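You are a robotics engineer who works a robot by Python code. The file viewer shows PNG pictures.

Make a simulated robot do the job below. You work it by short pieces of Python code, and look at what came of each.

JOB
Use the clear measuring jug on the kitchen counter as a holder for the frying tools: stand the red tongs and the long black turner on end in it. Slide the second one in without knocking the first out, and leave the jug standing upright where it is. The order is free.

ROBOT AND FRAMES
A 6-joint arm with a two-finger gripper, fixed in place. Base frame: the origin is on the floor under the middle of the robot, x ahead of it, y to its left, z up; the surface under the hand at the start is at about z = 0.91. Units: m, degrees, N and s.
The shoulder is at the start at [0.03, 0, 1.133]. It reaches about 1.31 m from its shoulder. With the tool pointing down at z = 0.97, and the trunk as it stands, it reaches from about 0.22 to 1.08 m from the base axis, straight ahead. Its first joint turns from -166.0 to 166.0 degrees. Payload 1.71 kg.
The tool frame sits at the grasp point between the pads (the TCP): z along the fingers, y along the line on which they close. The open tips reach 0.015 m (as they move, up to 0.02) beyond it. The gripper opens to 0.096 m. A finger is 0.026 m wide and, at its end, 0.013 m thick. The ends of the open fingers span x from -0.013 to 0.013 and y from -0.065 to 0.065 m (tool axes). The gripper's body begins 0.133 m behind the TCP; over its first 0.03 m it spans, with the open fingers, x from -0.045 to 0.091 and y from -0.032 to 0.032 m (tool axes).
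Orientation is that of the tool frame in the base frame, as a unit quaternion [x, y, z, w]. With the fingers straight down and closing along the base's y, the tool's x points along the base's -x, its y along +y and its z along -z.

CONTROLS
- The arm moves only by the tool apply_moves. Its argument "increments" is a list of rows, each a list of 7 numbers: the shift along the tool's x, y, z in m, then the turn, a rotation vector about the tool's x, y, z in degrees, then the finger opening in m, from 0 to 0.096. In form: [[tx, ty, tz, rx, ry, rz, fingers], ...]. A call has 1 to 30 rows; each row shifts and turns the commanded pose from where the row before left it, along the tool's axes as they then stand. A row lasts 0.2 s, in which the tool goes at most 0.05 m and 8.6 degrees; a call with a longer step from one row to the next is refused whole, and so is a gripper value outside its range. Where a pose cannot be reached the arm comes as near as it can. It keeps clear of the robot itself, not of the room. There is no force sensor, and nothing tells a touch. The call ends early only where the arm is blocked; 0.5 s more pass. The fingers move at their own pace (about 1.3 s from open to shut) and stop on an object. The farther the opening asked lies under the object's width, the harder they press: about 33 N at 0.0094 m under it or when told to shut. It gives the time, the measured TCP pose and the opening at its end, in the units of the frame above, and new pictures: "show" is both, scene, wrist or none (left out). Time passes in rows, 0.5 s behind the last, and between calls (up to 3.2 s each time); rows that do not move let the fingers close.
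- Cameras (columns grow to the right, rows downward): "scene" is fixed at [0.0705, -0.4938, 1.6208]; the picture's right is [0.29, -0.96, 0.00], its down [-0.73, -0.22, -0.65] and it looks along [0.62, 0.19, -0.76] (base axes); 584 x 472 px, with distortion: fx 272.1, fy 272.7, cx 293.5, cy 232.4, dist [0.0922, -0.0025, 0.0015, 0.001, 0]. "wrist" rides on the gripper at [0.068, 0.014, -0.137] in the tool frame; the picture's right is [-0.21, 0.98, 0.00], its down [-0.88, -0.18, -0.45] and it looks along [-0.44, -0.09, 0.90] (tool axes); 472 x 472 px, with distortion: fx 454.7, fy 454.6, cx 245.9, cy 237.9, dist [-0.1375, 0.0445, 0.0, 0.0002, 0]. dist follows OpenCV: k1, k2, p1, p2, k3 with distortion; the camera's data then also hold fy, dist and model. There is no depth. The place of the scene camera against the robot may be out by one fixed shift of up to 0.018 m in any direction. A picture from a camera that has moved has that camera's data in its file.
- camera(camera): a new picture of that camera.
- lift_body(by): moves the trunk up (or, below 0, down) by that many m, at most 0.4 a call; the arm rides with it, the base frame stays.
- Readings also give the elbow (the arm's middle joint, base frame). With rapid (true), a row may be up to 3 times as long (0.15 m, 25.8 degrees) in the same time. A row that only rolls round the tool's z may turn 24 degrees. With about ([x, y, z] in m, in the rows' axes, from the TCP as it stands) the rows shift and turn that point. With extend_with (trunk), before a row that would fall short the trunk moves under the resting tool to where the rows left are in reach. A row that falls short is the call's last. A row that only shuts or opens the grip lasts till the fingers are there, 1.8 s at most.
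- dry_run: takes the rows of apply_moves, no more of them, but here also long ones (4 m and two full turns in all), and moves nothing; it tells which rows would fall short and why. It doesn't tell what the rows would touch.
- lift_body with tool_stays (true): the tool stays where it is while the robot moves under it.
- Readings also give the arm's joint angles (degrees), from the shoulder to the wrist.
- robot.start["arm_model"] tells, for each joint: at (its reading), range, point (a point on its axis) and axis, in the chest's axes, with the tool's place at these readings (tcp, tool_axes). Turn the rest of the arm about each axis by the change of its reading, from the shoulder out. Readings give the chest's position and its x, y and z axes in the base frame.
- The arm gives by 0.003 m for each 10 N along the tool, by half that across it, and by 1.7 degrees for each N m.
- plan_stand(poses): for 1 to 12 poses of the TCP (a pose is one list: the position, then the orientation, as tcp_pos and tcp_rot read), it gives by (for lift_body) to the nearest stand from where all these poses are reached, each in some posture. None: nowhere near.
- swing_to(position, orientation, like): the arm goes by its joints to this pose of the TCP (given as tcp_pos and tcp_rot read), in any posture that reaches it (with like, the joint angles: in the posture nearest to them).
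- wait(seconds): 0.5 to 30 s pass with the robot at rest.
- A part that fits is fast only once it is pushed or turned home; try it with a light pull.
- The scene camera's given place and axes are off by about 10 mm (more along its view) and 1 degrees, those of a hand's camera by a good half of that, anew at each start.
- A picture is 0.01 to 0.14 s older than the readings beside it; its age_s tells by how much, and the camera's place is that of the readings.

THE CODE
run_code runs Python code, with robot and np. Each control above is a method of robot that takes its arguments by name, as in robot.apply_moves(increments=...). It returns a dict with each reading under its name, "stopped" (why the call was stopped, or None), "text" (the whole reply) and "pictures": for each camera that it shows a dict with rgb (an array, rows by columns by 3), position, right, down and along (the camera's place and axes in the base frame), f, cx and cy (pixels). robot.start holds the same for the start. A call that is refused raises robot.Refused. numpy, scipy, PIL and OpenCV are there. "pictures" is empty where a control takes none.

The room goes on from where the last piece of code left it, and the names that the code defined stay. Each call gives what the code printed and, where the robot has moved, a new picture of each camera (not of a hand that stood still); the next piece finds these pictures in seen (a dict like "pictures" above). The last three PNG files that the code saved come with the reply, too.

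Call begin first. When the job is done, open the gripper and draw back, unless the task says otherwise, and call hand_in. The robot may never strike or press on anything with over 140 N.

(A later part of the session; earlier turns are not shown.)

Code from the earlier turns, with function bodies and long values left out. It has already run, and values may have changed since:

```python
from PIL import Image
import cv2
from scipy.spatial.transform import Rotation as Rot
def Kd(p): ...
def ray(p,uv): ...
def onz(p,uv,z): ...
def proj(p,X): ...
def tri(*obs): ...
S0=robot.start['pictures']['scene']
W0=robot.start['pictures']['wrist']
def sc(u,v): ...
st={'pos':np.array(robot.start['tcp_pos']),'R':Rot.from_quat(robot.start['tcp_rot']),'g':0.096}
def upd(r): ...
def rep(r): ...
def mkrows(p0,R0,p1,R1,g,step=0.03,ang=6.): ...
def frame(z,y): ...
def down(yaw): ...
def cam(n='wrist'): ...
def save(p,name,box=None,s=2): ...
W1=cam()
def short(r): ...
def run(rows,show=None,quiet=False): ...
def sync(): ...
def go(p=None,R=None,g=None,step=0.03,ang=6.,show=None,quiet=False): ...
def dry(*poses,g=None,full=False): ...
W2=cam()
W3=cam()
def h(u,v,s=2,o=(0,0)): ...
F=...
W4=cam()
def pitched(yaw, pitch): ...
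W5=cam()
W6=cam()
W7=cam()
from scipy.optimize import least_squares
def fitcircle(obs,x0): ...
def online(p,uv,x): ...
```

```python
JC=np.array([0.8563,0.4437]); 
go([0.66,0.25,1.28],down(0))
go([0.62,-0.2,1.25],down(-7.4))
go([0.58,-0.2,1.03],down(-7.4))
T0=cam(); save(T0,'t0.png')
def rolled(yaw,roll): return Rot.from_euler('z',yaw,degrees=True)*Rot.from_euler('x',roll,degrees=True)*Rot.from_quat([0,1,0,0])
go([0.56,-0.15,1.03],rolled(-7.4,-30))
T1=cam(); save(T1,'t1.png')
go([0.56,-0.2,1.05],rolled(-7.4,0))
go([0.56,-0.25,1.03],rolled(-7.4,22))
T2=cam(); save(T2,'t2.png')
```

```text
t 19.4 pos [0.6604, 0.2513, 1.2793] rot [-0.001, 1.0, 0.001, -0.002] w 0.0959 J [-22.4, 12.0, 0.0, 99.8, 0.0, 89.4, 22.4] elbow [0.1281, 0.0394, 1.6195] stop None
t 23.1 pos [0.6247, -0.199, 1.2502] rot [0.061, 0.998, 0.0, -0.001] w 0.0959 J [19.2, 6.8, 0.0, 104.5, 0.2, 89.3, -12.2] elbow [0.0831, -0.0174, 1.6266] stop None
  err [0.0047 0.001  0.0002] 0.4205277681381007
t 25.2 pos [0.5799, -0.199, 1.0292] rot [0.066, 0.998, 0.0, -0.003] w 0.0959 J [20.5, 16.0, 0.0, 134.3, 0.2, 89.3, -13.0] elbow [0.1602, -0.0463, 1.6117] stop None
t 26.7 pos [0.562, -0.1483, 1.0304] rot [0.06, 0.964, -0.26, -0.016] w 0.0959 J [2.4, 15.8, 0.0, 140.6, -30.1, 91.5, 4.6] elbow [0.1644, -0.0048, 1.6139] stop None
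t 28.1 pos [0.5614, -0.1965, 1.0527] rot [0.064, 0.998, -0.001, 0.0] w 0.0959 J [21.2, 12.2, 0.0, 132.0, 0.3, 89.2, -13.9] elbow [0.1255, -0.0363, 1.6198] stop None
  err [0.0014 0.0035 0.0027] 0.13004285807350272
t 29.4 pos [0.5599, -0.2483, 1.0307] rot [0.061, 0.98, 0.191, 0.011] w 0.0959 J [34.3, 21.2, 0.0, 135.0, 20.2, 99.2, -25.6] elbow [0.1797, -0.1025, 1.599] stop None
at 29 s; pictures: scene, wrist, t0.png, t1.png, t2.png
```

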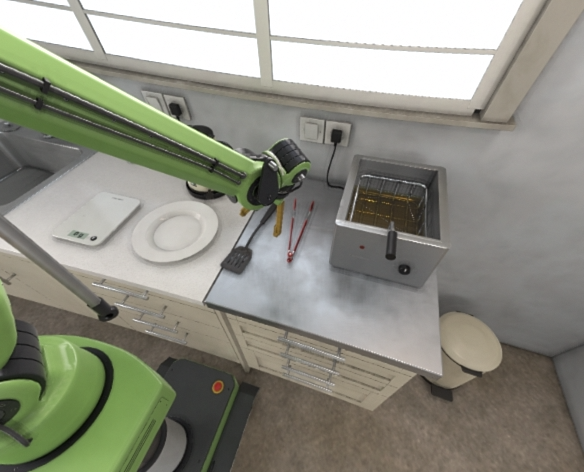

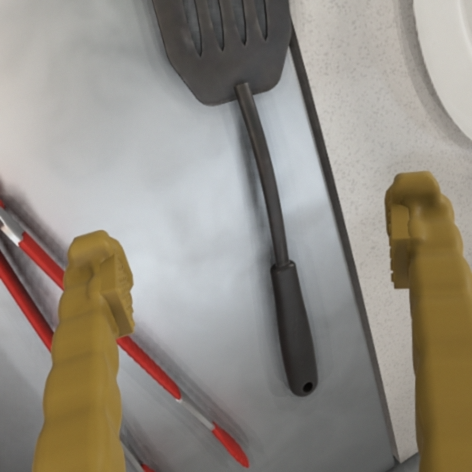

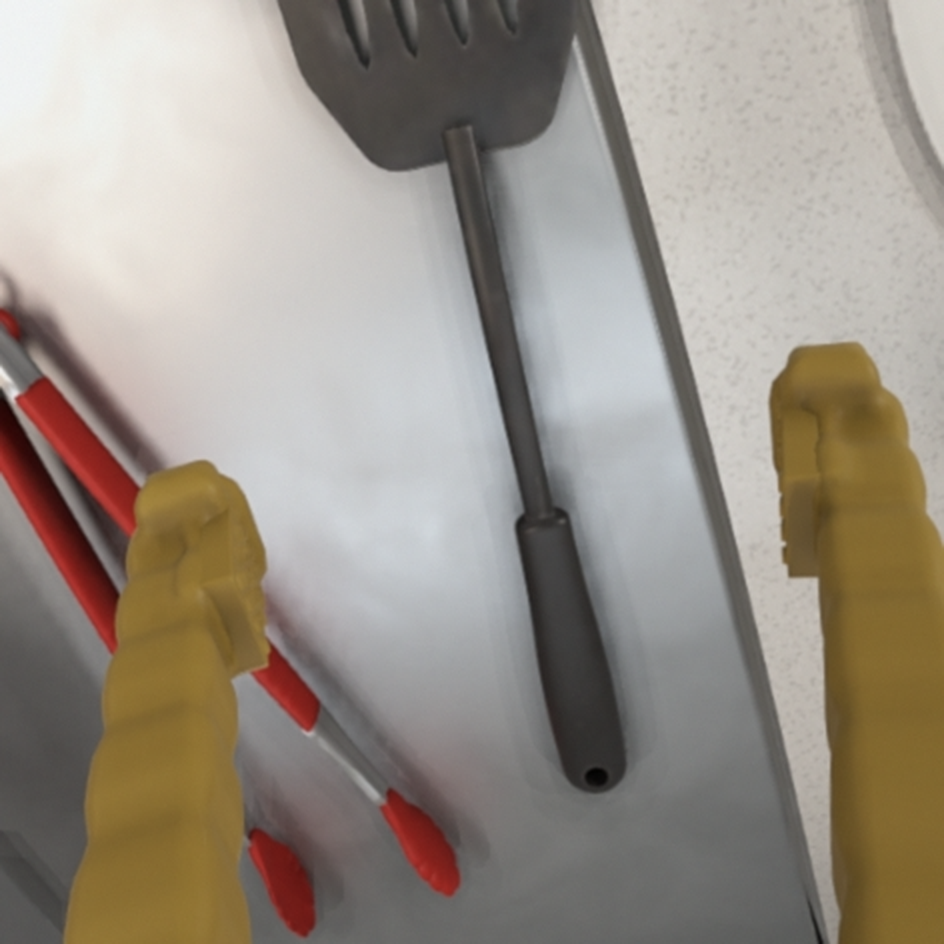

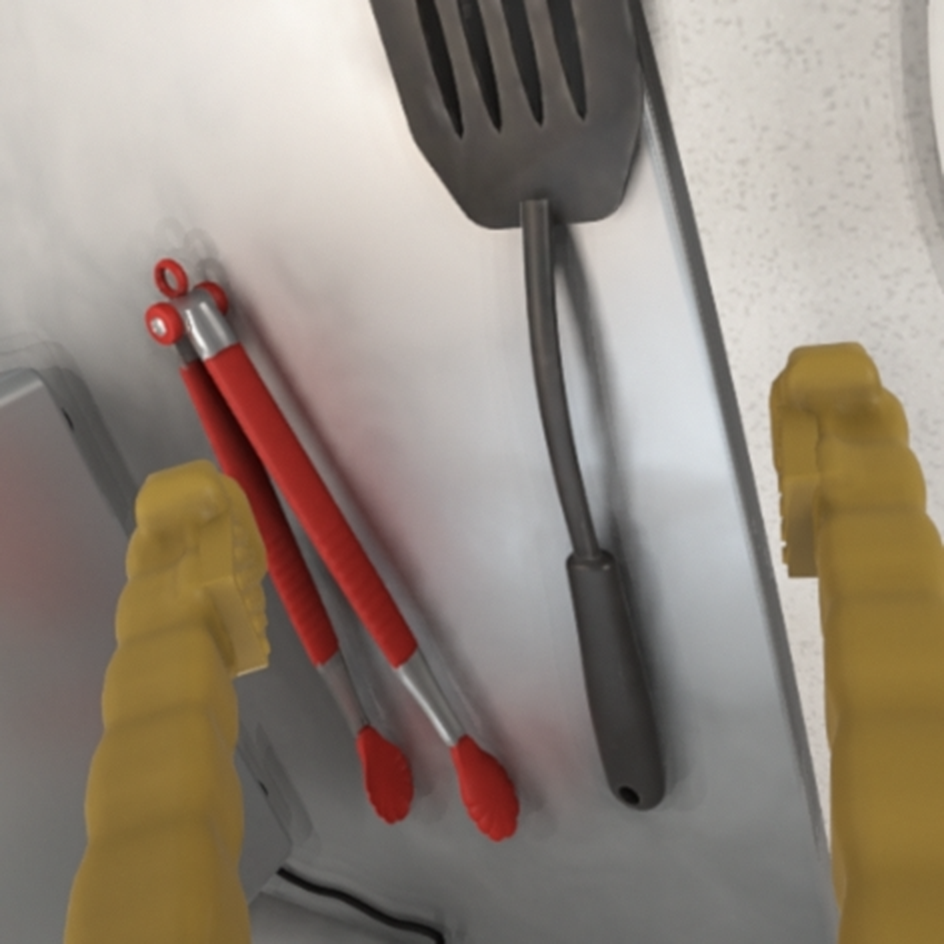

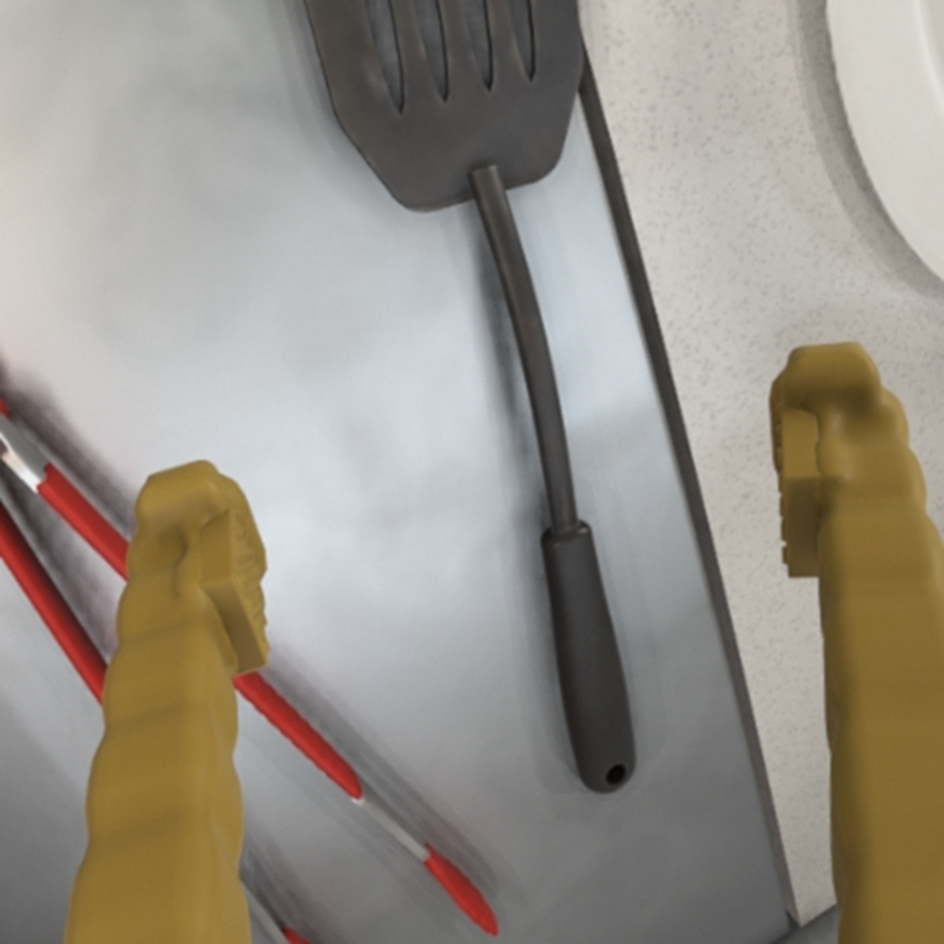

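```python
F=dict(hole=[(T0,h(596,776)),(T1,h(629,795)),(T2,h(616,773))],
 hend=[(T0,h(598,792)),(T1,h(641,808)),(T2,h(608,792))],
 hstart=[(T0,h(542,518)),(T1,h(591,559)),(T2,h(566,530))],
 neck=[(T0,h(458,128)),(T1,h(535,203)),(T2,h(484,169))],
 slot1=[(T0,h(366,68)),(T1,h(461,138)),(T2,h(401,112))],
 slot4=[(T0,h(516,36)),(T1,h(584,121)),(T2,h(532,80))],
 tipB=[(T0,h(450,894)),(T1,h(500,840)),(T2,h(495,934))],
 pivot=[(T1,h(157,326)),(W3,h(275,232)),(W2,h(318,61))],
 ring=[(T1,h(170,278)),(W3,h(278,182)),(W2,h(319,24))],
 tipA=[(T0,h(305,935)),(T1,h(393,823)),(W3,h(316,792))])
for k,o in F.items(): print(k,*tri(*o))
c1=[(535,203),(537,260),(542,330),(553,410),(570,485),(588,553)]
c2=[(484,169),(500,225),(522,300),(541,380),(555,460),(565,525)]
def curve(p,c): 
    c=np.array(c,float);t=np.linspace(0,len(c)-1,200);return np.c_[np.interp(t,range(len(c)),c[:,0]),np.interp(t,range(len(c)),c[:,1])]
for a in c1:
    best=min((tri((T1,h(*a)),(T2,h(*b))) for b in curve(T2,c2)),key=lambda x:x[1][0]);print(best)
# tool-frame projection
def toolpts(P): return st['mpos']+st['mR'].apply(np.array(P,float))
im=cv2.resize(T2['rgb'],None,fx=2,fy=2,interpolation=cv2.INTER_CUBIC)
for P in [(0,0,0),(0,.048,0),(0,-.048,0),(.013,.048,.015),(.013,-.048,.015),(-.013,.048,.015),(-.013,-.048,.015),(.013,.065,.015),(.013,-.065,.015)]:
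    u=proj(T2,toolpts(P))[0]*2+0.5;cv2.circle(im,(int(u[0]),int(u[1])),4,(0,0,255),-1)
Image.fromarray(im).save('a.png')
```

```text
hole [ 0.7552 -0.2194  0.9262] [0.0002, 0.0003, 0.0004]
hend [ 0.7728 -0.2229  0.9166] [0.0004, 0.0003, 0.0004]
hstart [ 0.649  -0.2056  0.9228] [0.0003, 0.0002, 0.0002]
neck [ 0.5342 -0.191   0.9162] [0.0007, 0.0003, 0.0004]
slot1 [ 0.5116 -0.2081  0.9162] [0.0004, 0.0002, 0.0005]
slot4 [ 0.5169 -0.1692  0.9163] [0.0006, 0.0003, 0.0004]
tipB [ 0.7887 -0.2879  0.9347] [0.0001, 0.0001, 0.0001]
pivot [ 0.5384 -0.3434  0.941 ] [0.0001, 0.0004, 0.0004]
ring [ 0.5244 -0.3445  0.926 ] [0.0004, 0.0005, 0.0008]
tipA [ 0.796  -0.3542  0.9336] [0.0005, 0.0003, 0.0003]
(array([ 0.5345, -0.1913,  0.9161]), [0.0, 0.0])
(array([ 0.5496, -0.1936,  0.9205]), [0.0, 0.0])
(array([ 0.569 , -0.196 ,  0.9253]), [0.0001, 0.0001])
(array([ 0.593 , -0.199 ,  0.9279]), [0.0001, 0.0001])
(array([ 0.6192, -0.2023,  0.9265]), [0.0001, 0.0001])
(array([ 0.6461, -0.2056,  0.9236]), [0.0001, 0.0001])
at 29 s; pictures: a.png
```

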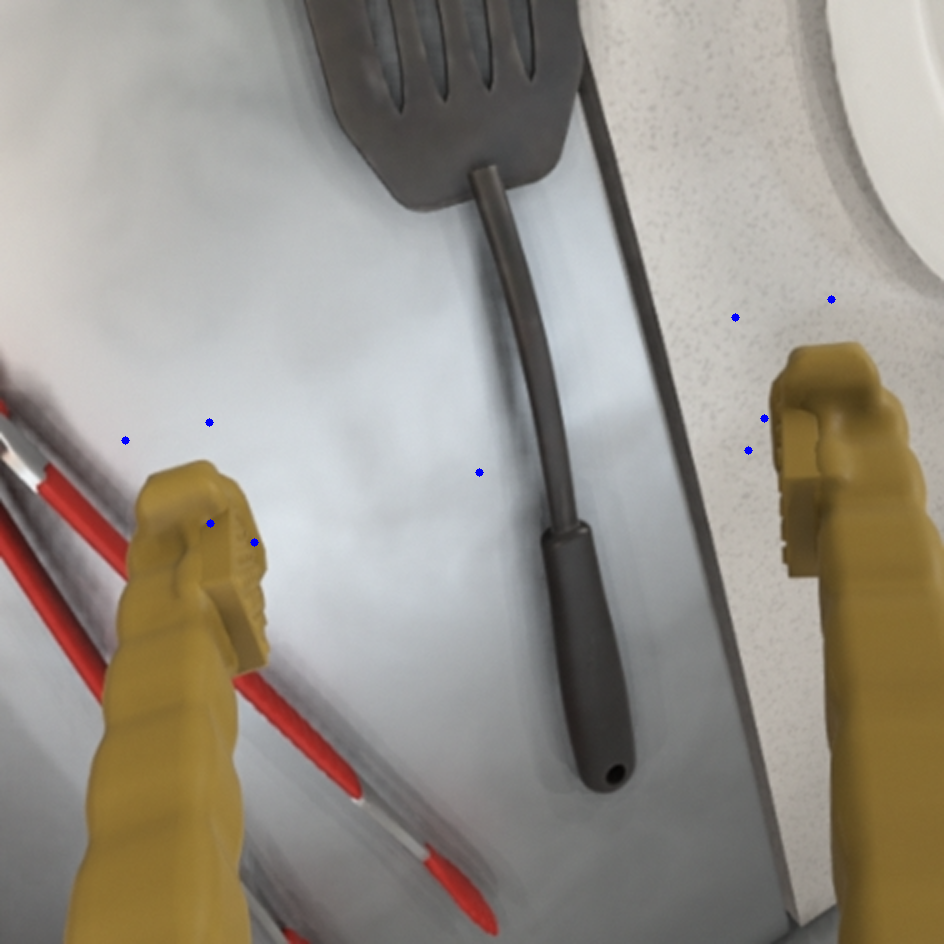

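```python
def overlay(p,name,tool=(),world=(),s=2):
    im=cv2.resize(p['rgb'],None,fx=s,fy=s,interpolation=cv2.INTER_CUBIC)
    for P in tool:
        u=(proj(p,toolpts(P))[0]+0.5)*s;cv2.circle(im,(int(u[0]),int(u[1])),3,(0,0,255),-1)
    for P in world:
        u=(proj(p,P)[0]+0.5)*s;cv2.circle(im,(int(u[0]),int(u[1])),2,(0,200,0),-1)
    Image.fromarray(im).save(name)
def grip(g,show=None):
    st['g']=g;return run([[0,0,0,0,0,0,g]],show)
go([0.589,-0.1985,1.0],down(-7.4))
grip(0.0)
C0=cam(); overlay(C0,'a.png',tool=[(0,0,0),(0,0,0.02),(0.013,0,0.02),(0.013,0,0),(0.013,0,-0.02),(0.013,0,-0.06)])
save(cam('scene'),'b.png',(200,130,330,280),6)
grip(0.04)
C1=cam(); overlay(C1,'c.png',tool=[(0,0,0),(0,0.02,0.0),(0,-0.02,0)])
```

```text
t 30.8 pos [0.5884, -0.196, 1.0002] rot [0.063, 0.998, -0.003, -0.001] w 0.0959 J [19.9, 19.4, 0.0, 137.9, 0.0, 89.2, -12.6] elbow [0.1841, -0.0566, 1.6027] stop None
t 32.4 pos [0.5897, -0.1979, 0.9997] rot [0.064, 0.998, -0.001, 0.0] w 0.0 J [20.0, 19.4, 0.0, 137.9, 0.2, 89.0, -12.7] elbow [0.1853, -0.056, 1.6054] stop None
t 33.4 pos [0.5897, -0.198, 0.9995] rot [0.064, 0.998, -0.001, 0.0] w 0.0402 J [20.0, 19.4, 0.0, 138.0, 0.2, 89.1, -12.7] elbow [0.1853, -0.056, 1.6054] stop None
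at 33 s; pictures: scene, wrist, a.png, b.png, c.png
```

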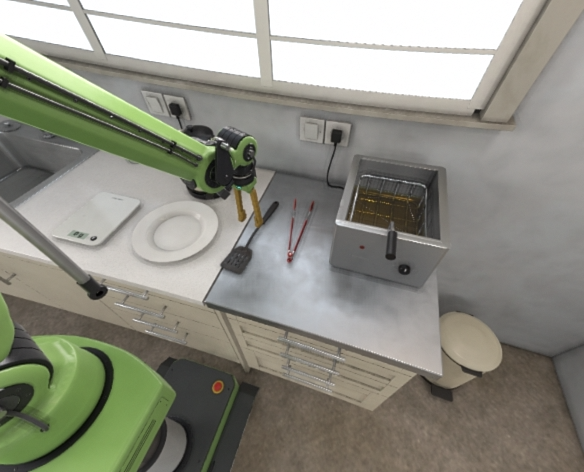

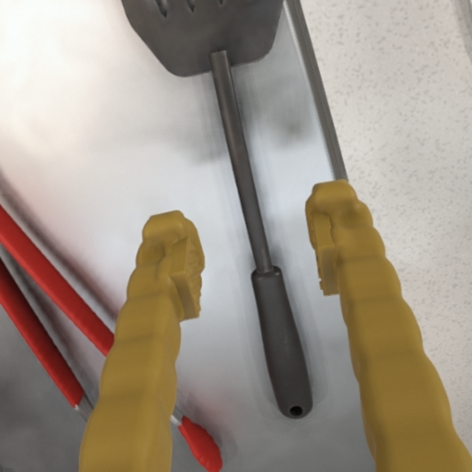

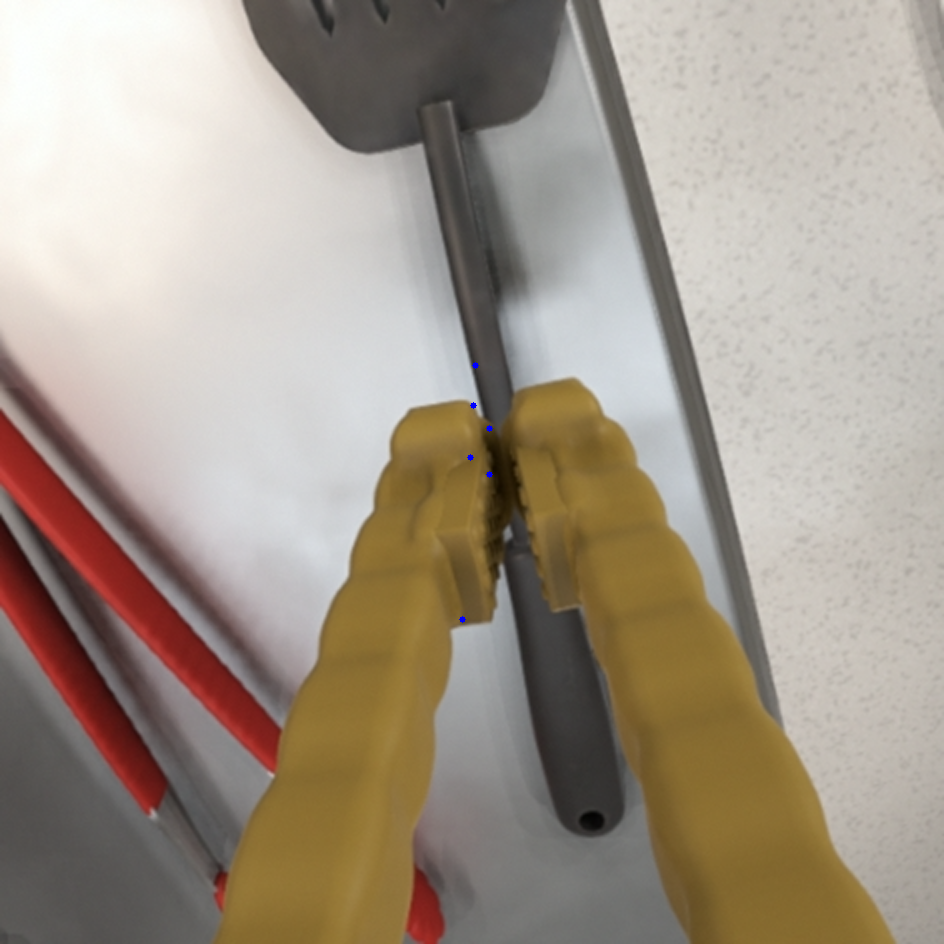

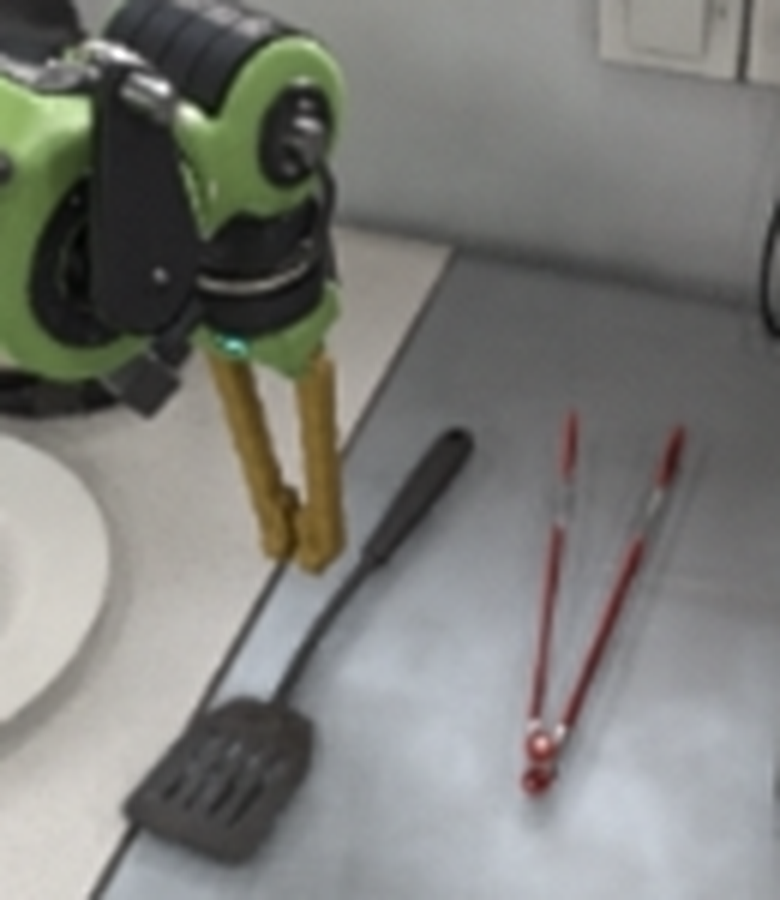

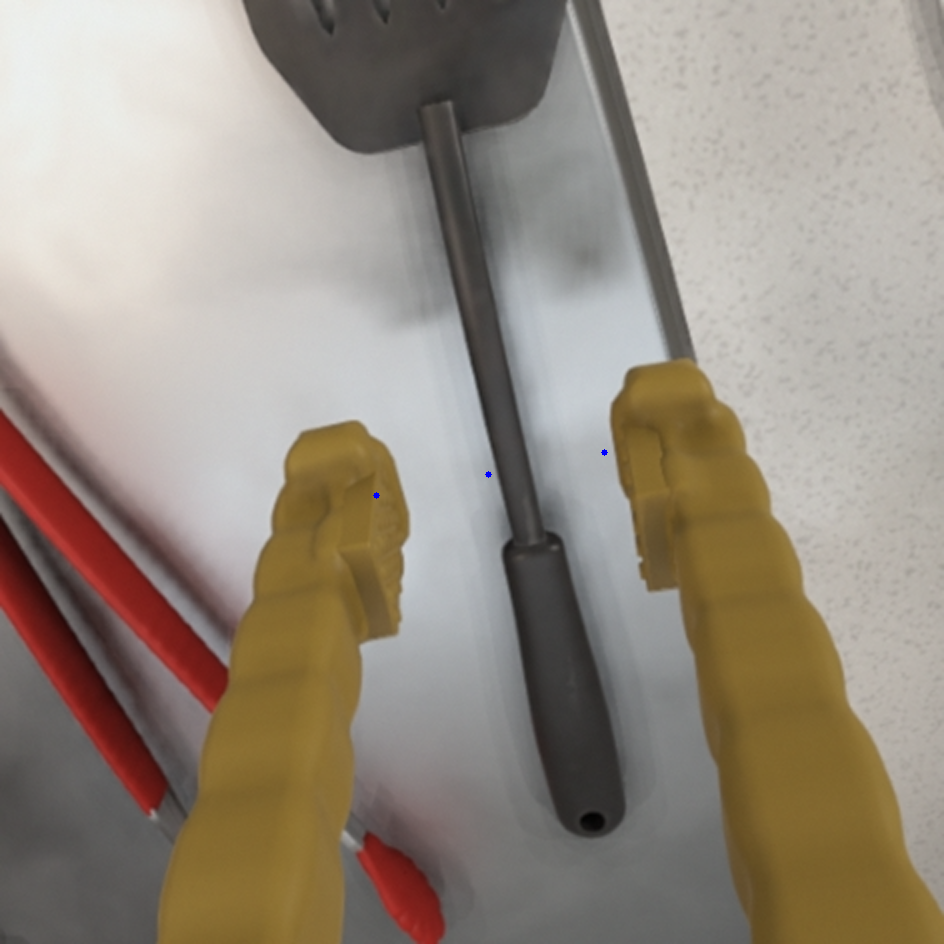

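```python
def settle():
    r=robot.wait(seconds=0.5);upd(r);return r
def cam(n='wrist'):
    r=robot.camera(camera=n)
    if 'tcp_pos' in r: upd(r)
    return r['pictures'][n]
go([0.588,-0.2005,0.96],down(-7.4),step=0.02)
go([0.588,-0.2005,0.934],down(-7.4),step=0.007)
rep(settle())
C2=cam(); overlay(C2,'a.png',tool=[(0,0,0)],world=[(0.593,-0.199,0.9279)])
```

```text
t 34.6 pos [0.5885, -0.1977, 0.9612] rot [0.064, 0.998, -0.001, 0.0] w 0.0402 J [20.1, 23.4, 0.0, 143.2, 0.2, 89.1, -12.8] elbow [0.2149, -0.0696, 1.592] stop None
  err [0.0005 0.0028 0.0012] 0.13004285807350272
t 35.8 pos [0.5894, -0.1973, 0.9353] rot [0.064, 0.998, -0.001, 0.0] w 0.0402 J [20.1, 26.3, 0.0, 146.6, 0.2, 89.0, -12.7] elbow [0.2377, -0.0781, 1.5833] stop None
  err [0.0014 0.0032 0.0013] 0.13004285807350272
t 36.3 pos [0.5893, -0.1973, 0.9353] rot [0.064, 0.998, -0.001, 0.0] w 0.0402 J [20.1, 26.3, 0.0, 146.6, 0.2, 89.1, -12.7] elbow [0.2377, -0.0781, 1.5833] stop None
at 36 s; pictures: scene, wrist, a.png
```

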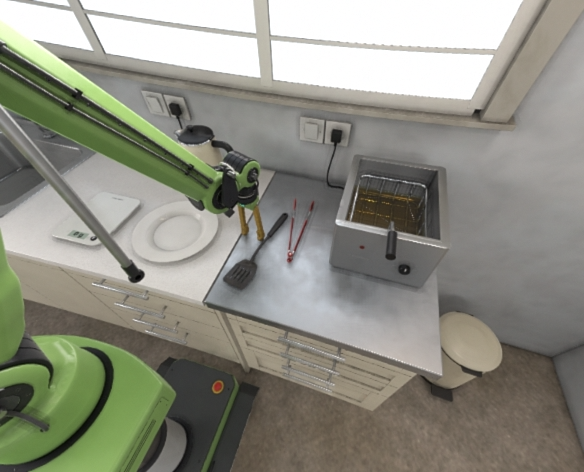

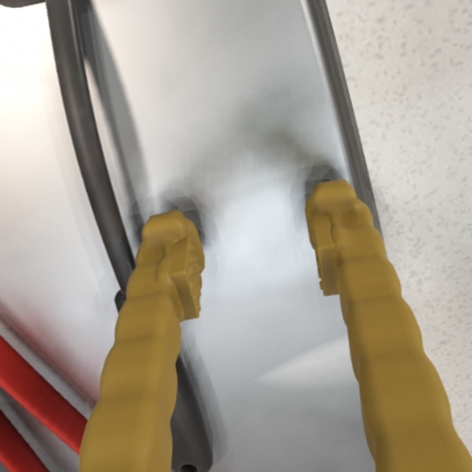

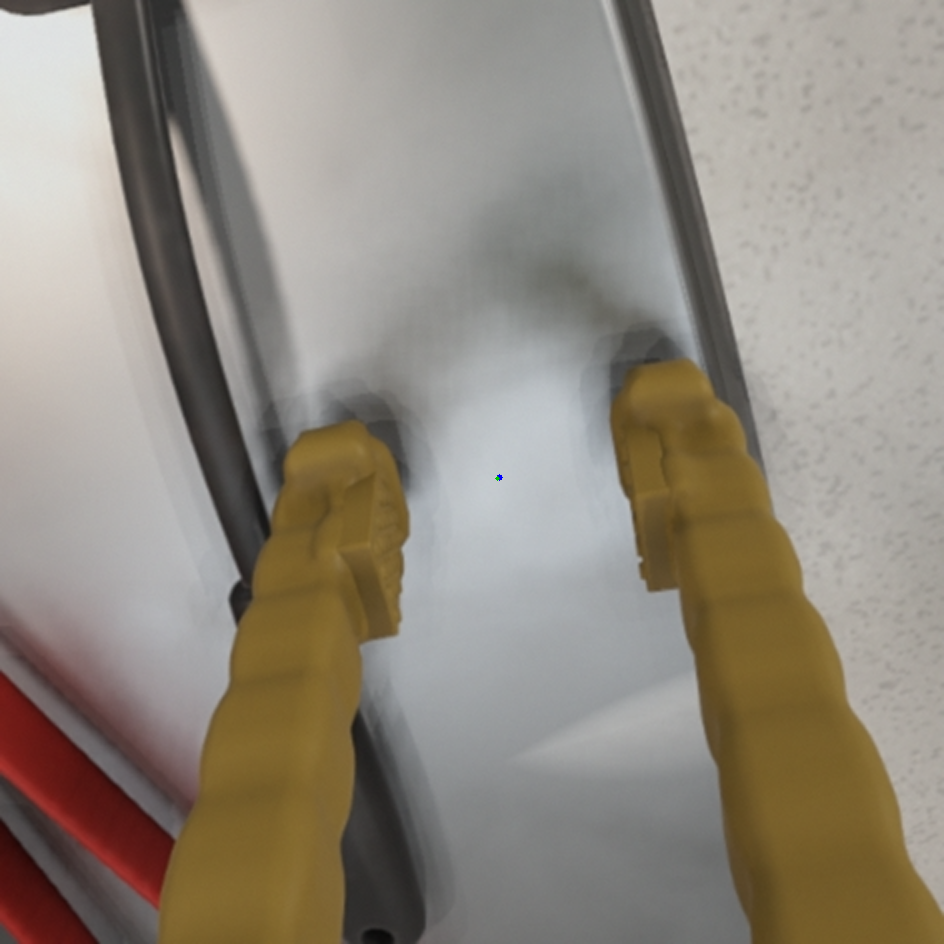

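```python
Sa=seen['scene']
go([0.588,-0.2005,1.03],down(-7.4),step=0.015)
settle()
U0=cam(); save(U0,'a.png')
Sb=cam('scene'); 
a=np.hstack([S0['rgb'][170:310,150:340],Sb['rgb'][170:310,150:340]]); save(a,'b.png',None,4)
go([0.56,-0.26,1.05],rolled(-7.4,12))
settle()
U1=cam(); save(U1,'c.png')
```

```text
t 38.2 pos [0.5901, -0.1984, 1.0315] rot [0.064, 0.998, -0.001, -0.001] w 0.0402 J [20.1, 16.6, 0.0, 133.8, 0.2, 89.2, -12.8] elbow [0.1634, -0.0495, 1.611] stop None
  err [0.0021 0.0021 0.0015] 0.17332348319628643
t 40.1 pos [0.5617, -0.2595, 1.0497] rot [0.063, 0.992, 0.106, 0.005] w 0.0402 J [31.7, 17.2, 0.0, 131.5, 11.4, 94.4, -24.0] elbow [0.1573, -0.0781, 1.6112] stop None
at 41 s; pictures: scene, wrist, a.png, b.png, c.png
```

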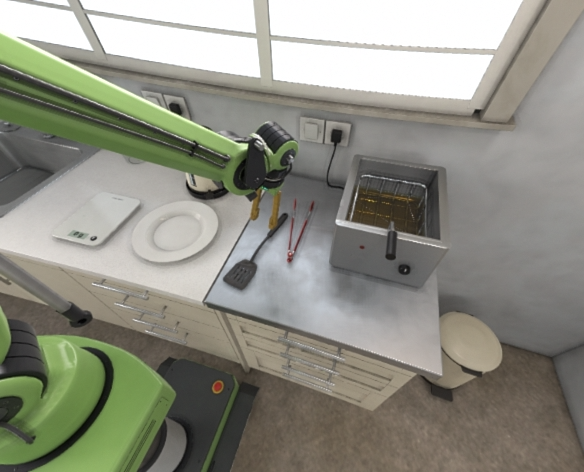

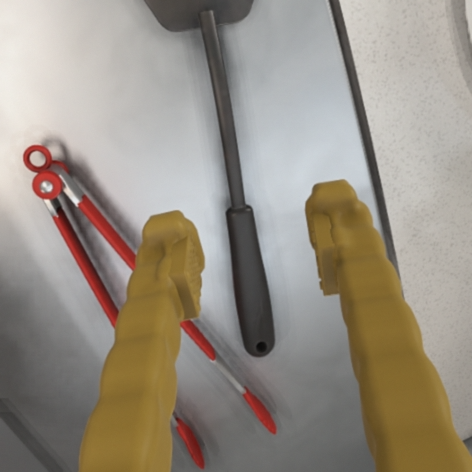

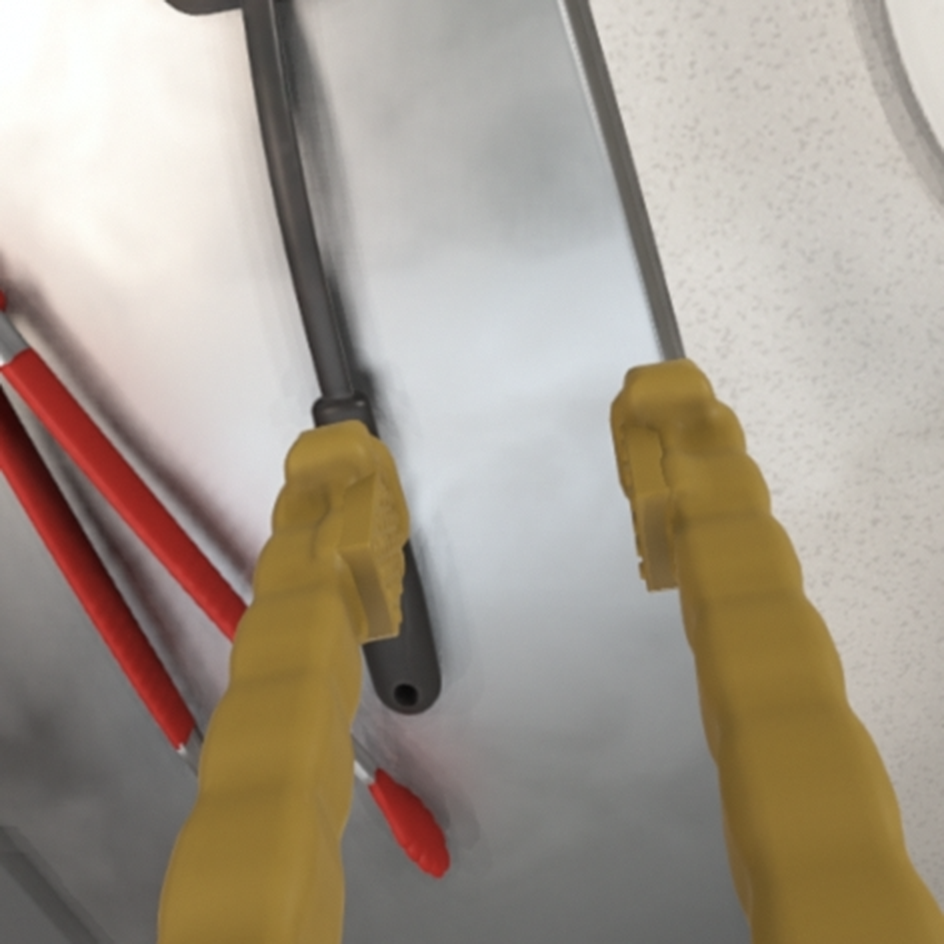

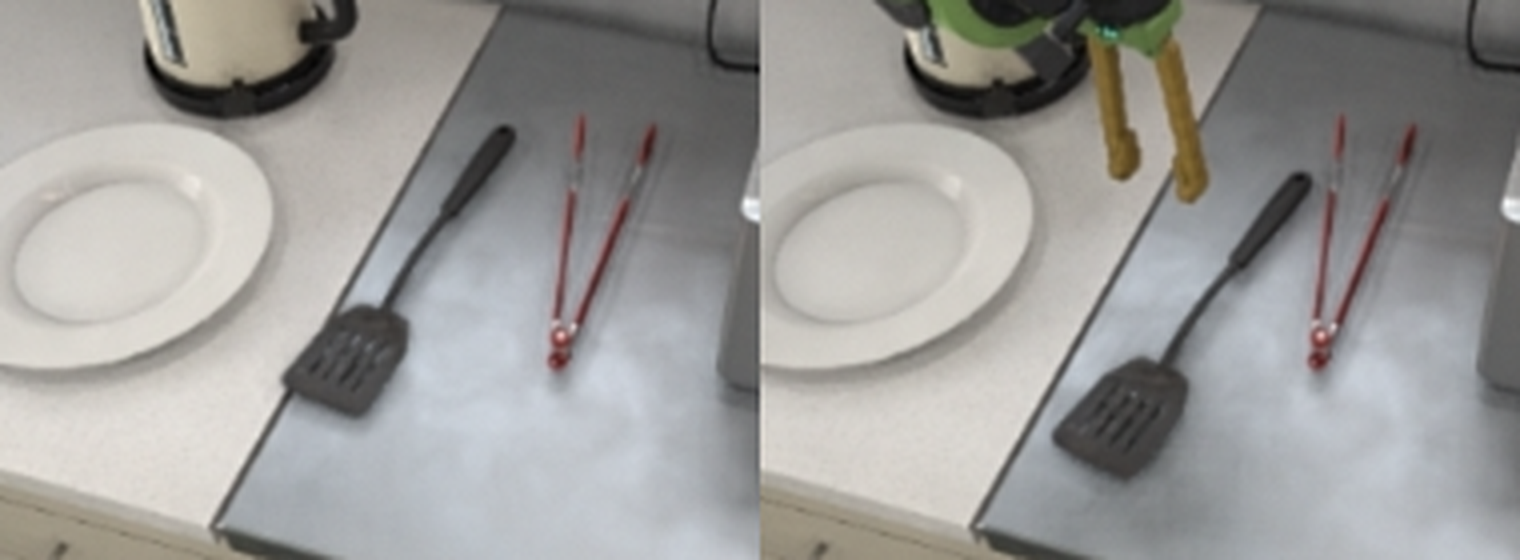

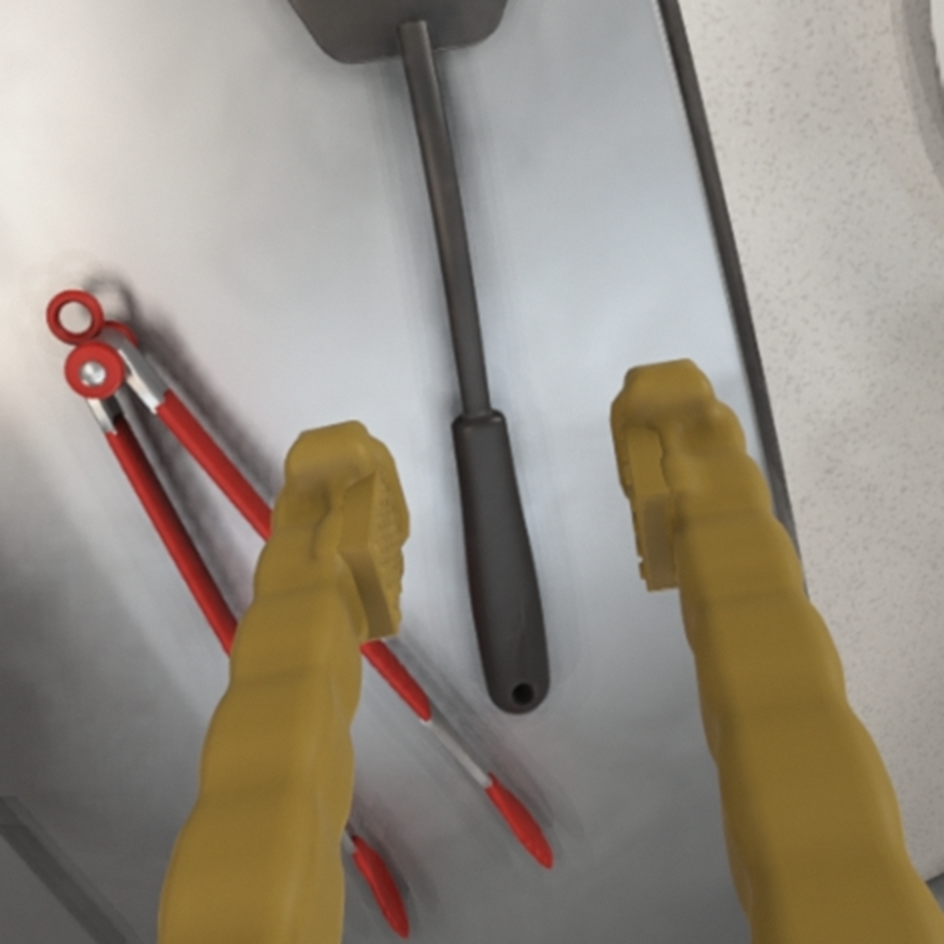

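```python
hole,e=tri((U0,h(405,693)),(U1,h(523,693)));print(hole,e)
hs,e=tri((U0,h(340,401)),(U1,h(477,417)));print(hs,e)
print('hole',onz(U1,h(523,693),0.9262),'hs',onz(U1,h(477,417),0.9228),'neck',onz(U1,h(413,23),0.9162))
print('pivot',onz(U1,h(93,374),0.941))
nk=onz(U1,h(413,23),0.9162);hl=onz(U1,h(523,693),0.9262);d=hl-nk;print(np.degrees(np.arctan2(d[1],d[0])),np.linalg.norm(d))
```

```text
[ 0.7091 -0.2709  0.9242] [0.0, 0.0]
[ 0.6032 -0.2499  0.9202] [0.0005, 0.0005]
hole [ 0.7075 -0.2709  0.9262] hs [ 0.6016 -0.25    0.9228] neck [ 0.4874 -0.2267  0.9162]
pivot [ 0.5393 -0.3438  0.941 ]
-11.364503557588383 0.22470259999327452
at 41 s; pictures: none, as the robot has not moved
```

```python
sync()
u=d/np.linalg.norm(d[:2]);u[2]=0
GP=nk+u*0.056+np.array([-0.0004,-0.002,0]);print(GP)
go([GP[0],GP[1],1.0],down(-11.4),step=0.02);settle();sync()
go([GP[0],GP[1],0.96],down(-11.4),step=0.015);settle();sync()
V0=cam(); overlay(V0,'a.png',world=[nk,hl,hs])
```

```text
[ 0.5419 -0.2397  0.9162]
t 41.7 pos [0.54, -0.2388, 0.9998] rot [0.1, 0.995, -0.002, 0.0] w 0.0402 J [25.8, 16.9, 0.0, 139.4, 0.1, 89.1, -14.3] elbow [0.1593, -0.063, 1.6109] stop None
t 43.2 pos [0.5433, -0.2396, 0.9604] rot [0.1, 0.995, -0.001, 0.0] w 0.0402 J [25.8, 21.5, 0.0, 144.7, 0.2, 89.2, -14.3] elbow [0.1956, -0.0799, 1.5944] stop None
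at 44 s; pictures: scene, wrist, a.png
```

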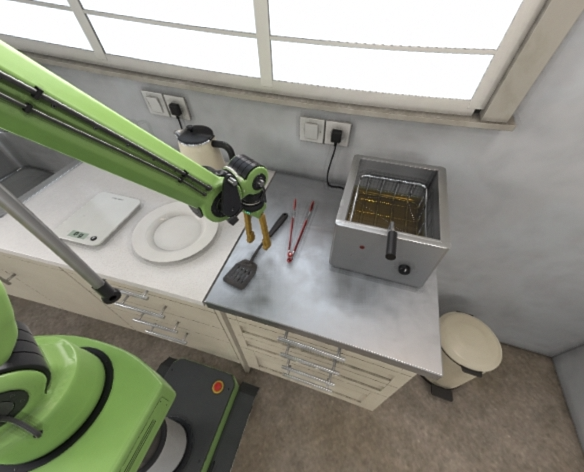

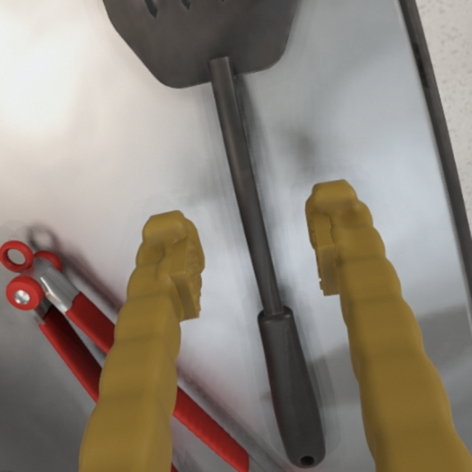

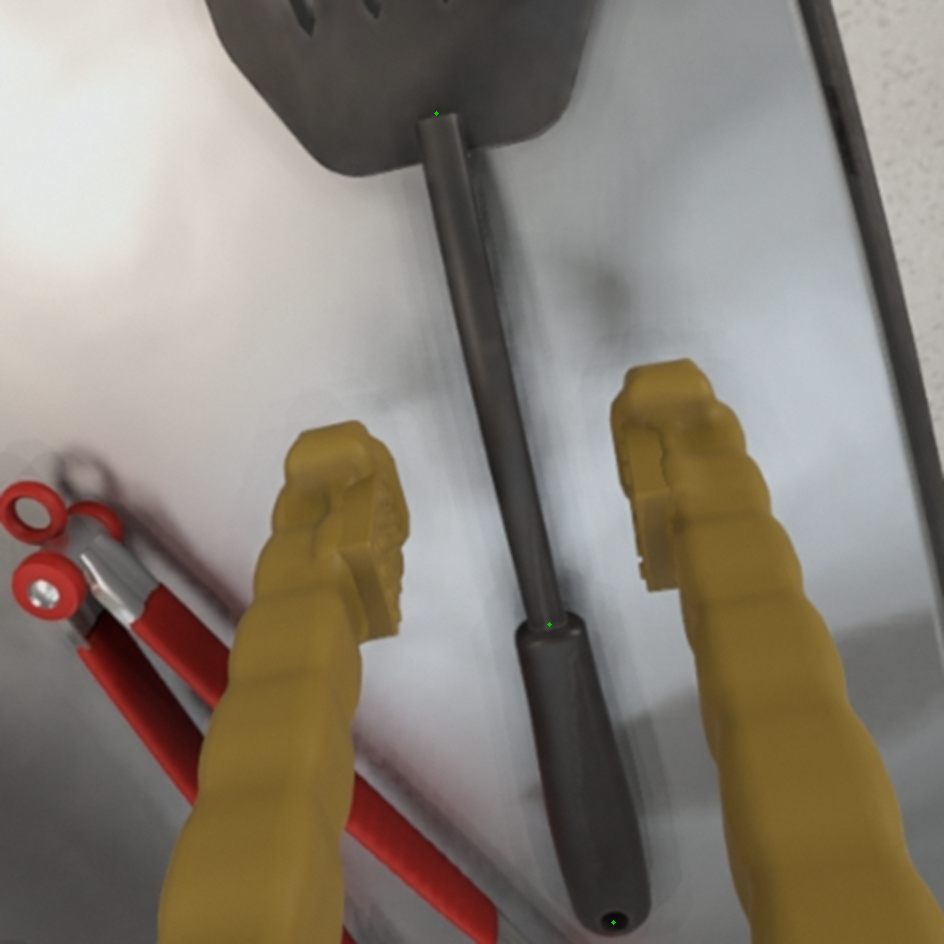

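```python
go([GP[0],GP[1],0.933],down(-11.4),step=0.007);rep(settle())
```

```text
t 44.9 pos [0.5415, -0.2391, 0.9316] rot [0.1, 0.995, -0.001, 0.0] w 0.0402 J [25.9, 24.8, 0.0, 148.6, 0.2, 89.2, -14.5] elbow [0.2175, -0.088, 1.5857] stop None
t 45.4 pos [0.5417, -0.2391, 0.9317] rot [0.1, 0.995, -0.001, 0.0] w 0.0402 J [25.9, 24.8, 0.0, 148.6, 0.2, 89.2, -14.5] elbow [0.2175, -0.088, 1.5857] stop None
at 45 s; pictures: scene, wrist
```

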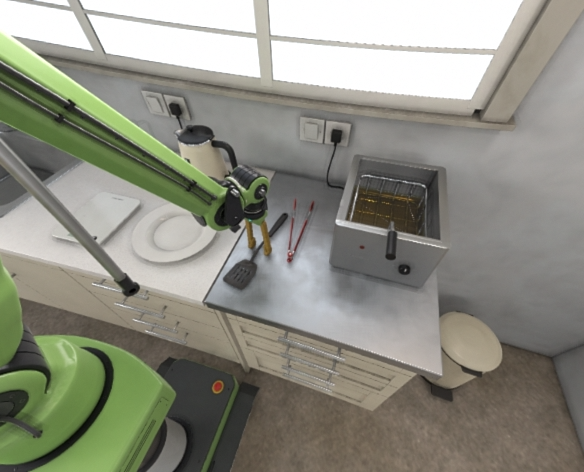

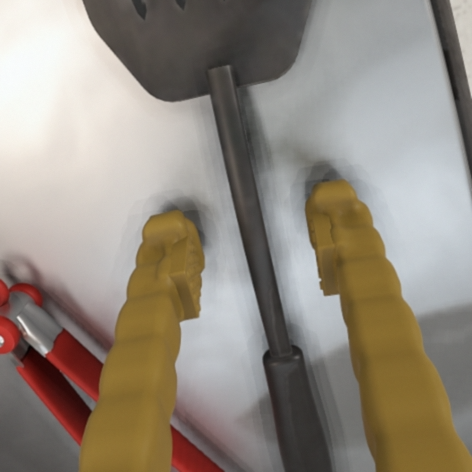

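```python
grip(0.015);grip(0.0)
G0=cam();gp0,gR0=st['mpos'].copy(),st['mR']
go(st['pos']+[0,0,0.03],step=0.008)
go(st['pos']+[0,0,0.06],step=0.02);settle()
G1=cam()
save(np.hstack([G0['rgb'],G1['rgb']]),'a.png',None,1.6)
```

```text
t 46.1 pos [0.5418, -0.2392, 0.9316] rot [0.1, 0.995, -0.001, -0.001] w 0.0147 J [25.9, 24.8, 0.0, 148.6, 0.2, 89.2, -14.4] elbow [0.2198, -0.0901, 1.5847] stop None
t 47.1 pos [0.5418, -0.2393, 0.9314] rot [0.1, 0.995, -0.002, -0.003] w 0.005 J [25.9, 24.8, 0.0, 148.6, 0.1, 89.3, -14.4] elbow [0.2172, -0.094, 1.585] stop None
t 48.4 pos [0.5411, -0.241, 0.9627] rot [0.1, 0.995, -0.002, -0.003] w 0.005 J [25.9, 21.2, 0.0, 144.4, 0.1, 89.3, -14.4] elbow [0.1918, -0.0795, 1.6003] stop None
t 49.7 pos [0.5394, -0.2402, 1.0263] rot [0.1, 0.995, -0.002, -0.003] w 0.005 J [26.0, 14.5, 0.0, 135.8, 0.1, 89.3, -14.5] elbow [0.1447, -0.0563, 1.6153] stop None
  err [-0.0025 -0.0005  0.0033] 0.42049367059605713
at 50 s; pictures: scene, wrist, a.png
```

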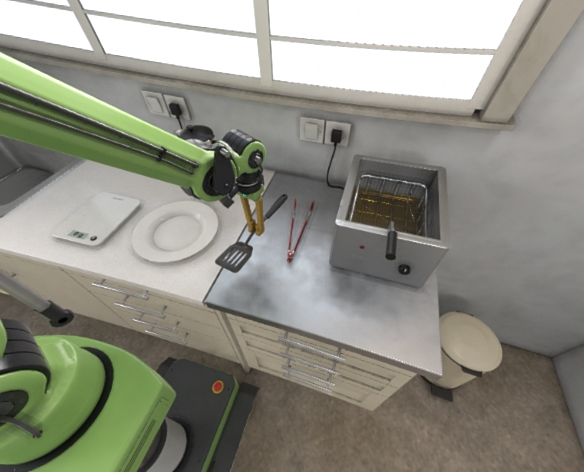

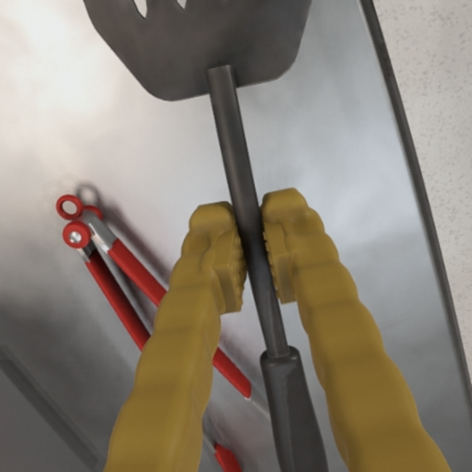

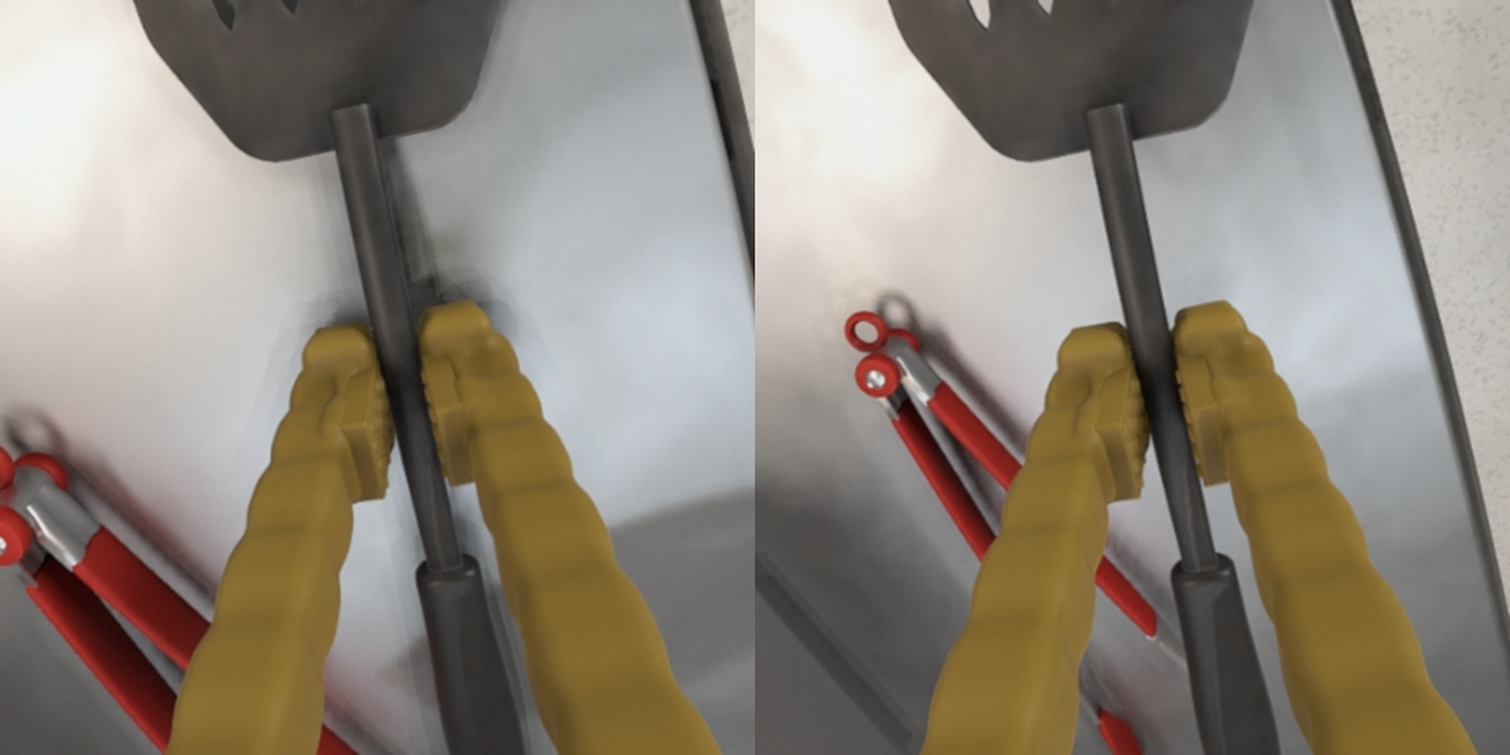

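```python
sync()
def horiz(psi): return frame([np.cos(np.radians(psi)),np.sin(np.radians(psi)),0],[np.sin(np.radians(psi)),-np.cos(np.radians(psi)),0])
def lean(R,dirdeg,ang):
    a=np.radians(dirdeg);return Rot.from_rotvec(np.radians(ang)*np.array([-np.sin(a),np.cos(a),0]))*R
FOOT=np.array([-0.183,0,0.014])
def at(foot,R,F=None): return (np.array(foot)-R.apply(FOOT if F is None else F),R)
H=horiz(5)
print(H.as_matrix())
path=[([0.58,-0.24,1.12],down(-11.4)),([0.62,-0.2,1.27],down(0)),([0.66,0.05,1.30],down(0)),([0.68,0.3,1.30],down(90)),([0.69,0.42,1.30],down(185)),([0.72,0.43,1.30],H),
 at([*JC,1.10],H),at([*JC,0.925],H),at([*JC,0.916],lean(H,113,21))]
for i in (5,6,7,8,9): dry(*path[:i])
```

```text
[[ 0.      0.0872  0.9962]
 [ 0.     -0.9962  0.0872]
 [ 1.      0.      0.    ]]
every row is in reach
every row is in reach
every row is in reach
every row is in reach
every row is in reach
at 50 s; pictures: scene, wrist
```

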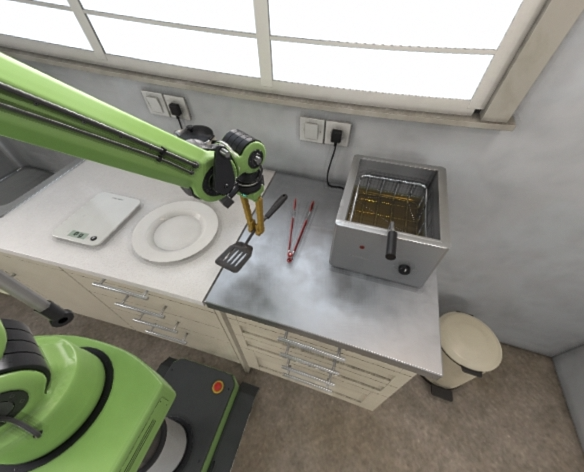

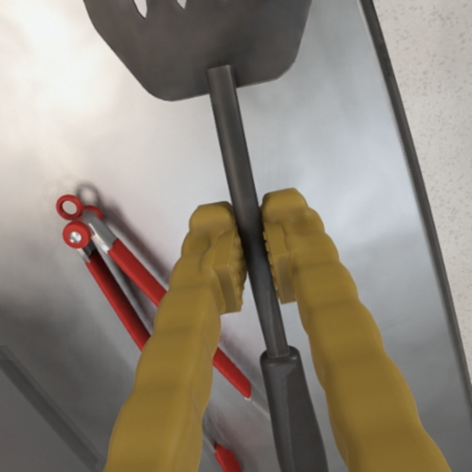

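```python
for p,R in path[:5]: go(p,R,step=0.025,ang=5)
settle();sync()
```

```text
t 51.8 pos [0.5815, -0.2384, 1.1168] rot [0.098, 0.995, 0.001, 0.003] w 0.005 J [24.2, 10.5, 0.0, 122.3, 0.5, 89.0, -13.0] elbow [0.1145, -0.0361, 1.6248] stop None
  err [ 0.0015  0.0016 -0.0032] 0.392204025969528
t 53.7 pos [0.6203, -0.1993, 1.2686] rot [-0.003, 1.0, 0.001, 0.003] w 0.005 J [19.5, 5.6, 0.0, 102.6, 0.5, 88.9, -19.8] elbow [0.0779, -0.0161, 1.631] stop None
t 56.3 pos [0.6588, 0.0495, 1.2998] rot [-0.003, 1.0, 0.001, 0.003] w 0.005 J [-4.6, 5.6, 0.0, 98.5, 0.0, 88.8, 4.4] elbow [0.0784, 0.006, 1.6309] stop None
t 60.3 pos [0.6779, 0.3005, 1.2993] rot [0.709, -0.705, 0.003, -0.005] w 0.005 J [-25.6, 15.2, 0.0, 96.6, -0.4, 88.5, -64.7] elbow [0.1475, 0.0576, 1.6175] stop None
t 64.6 pos [0.686, 0.4206, 1.2985] rot [0.999, 0.048, 0.002, -0.001] w 0.005 J [-33.6, 23.2, 0.0, 93.6, -0.6, 88.9, -151.7] elbow [0.1951, 0.1072, 1.5932] stop None
  err [-0.004   0.0006 -0.0015] 0.5633008514476089
at 65 s; pictures: scene, wrist
```

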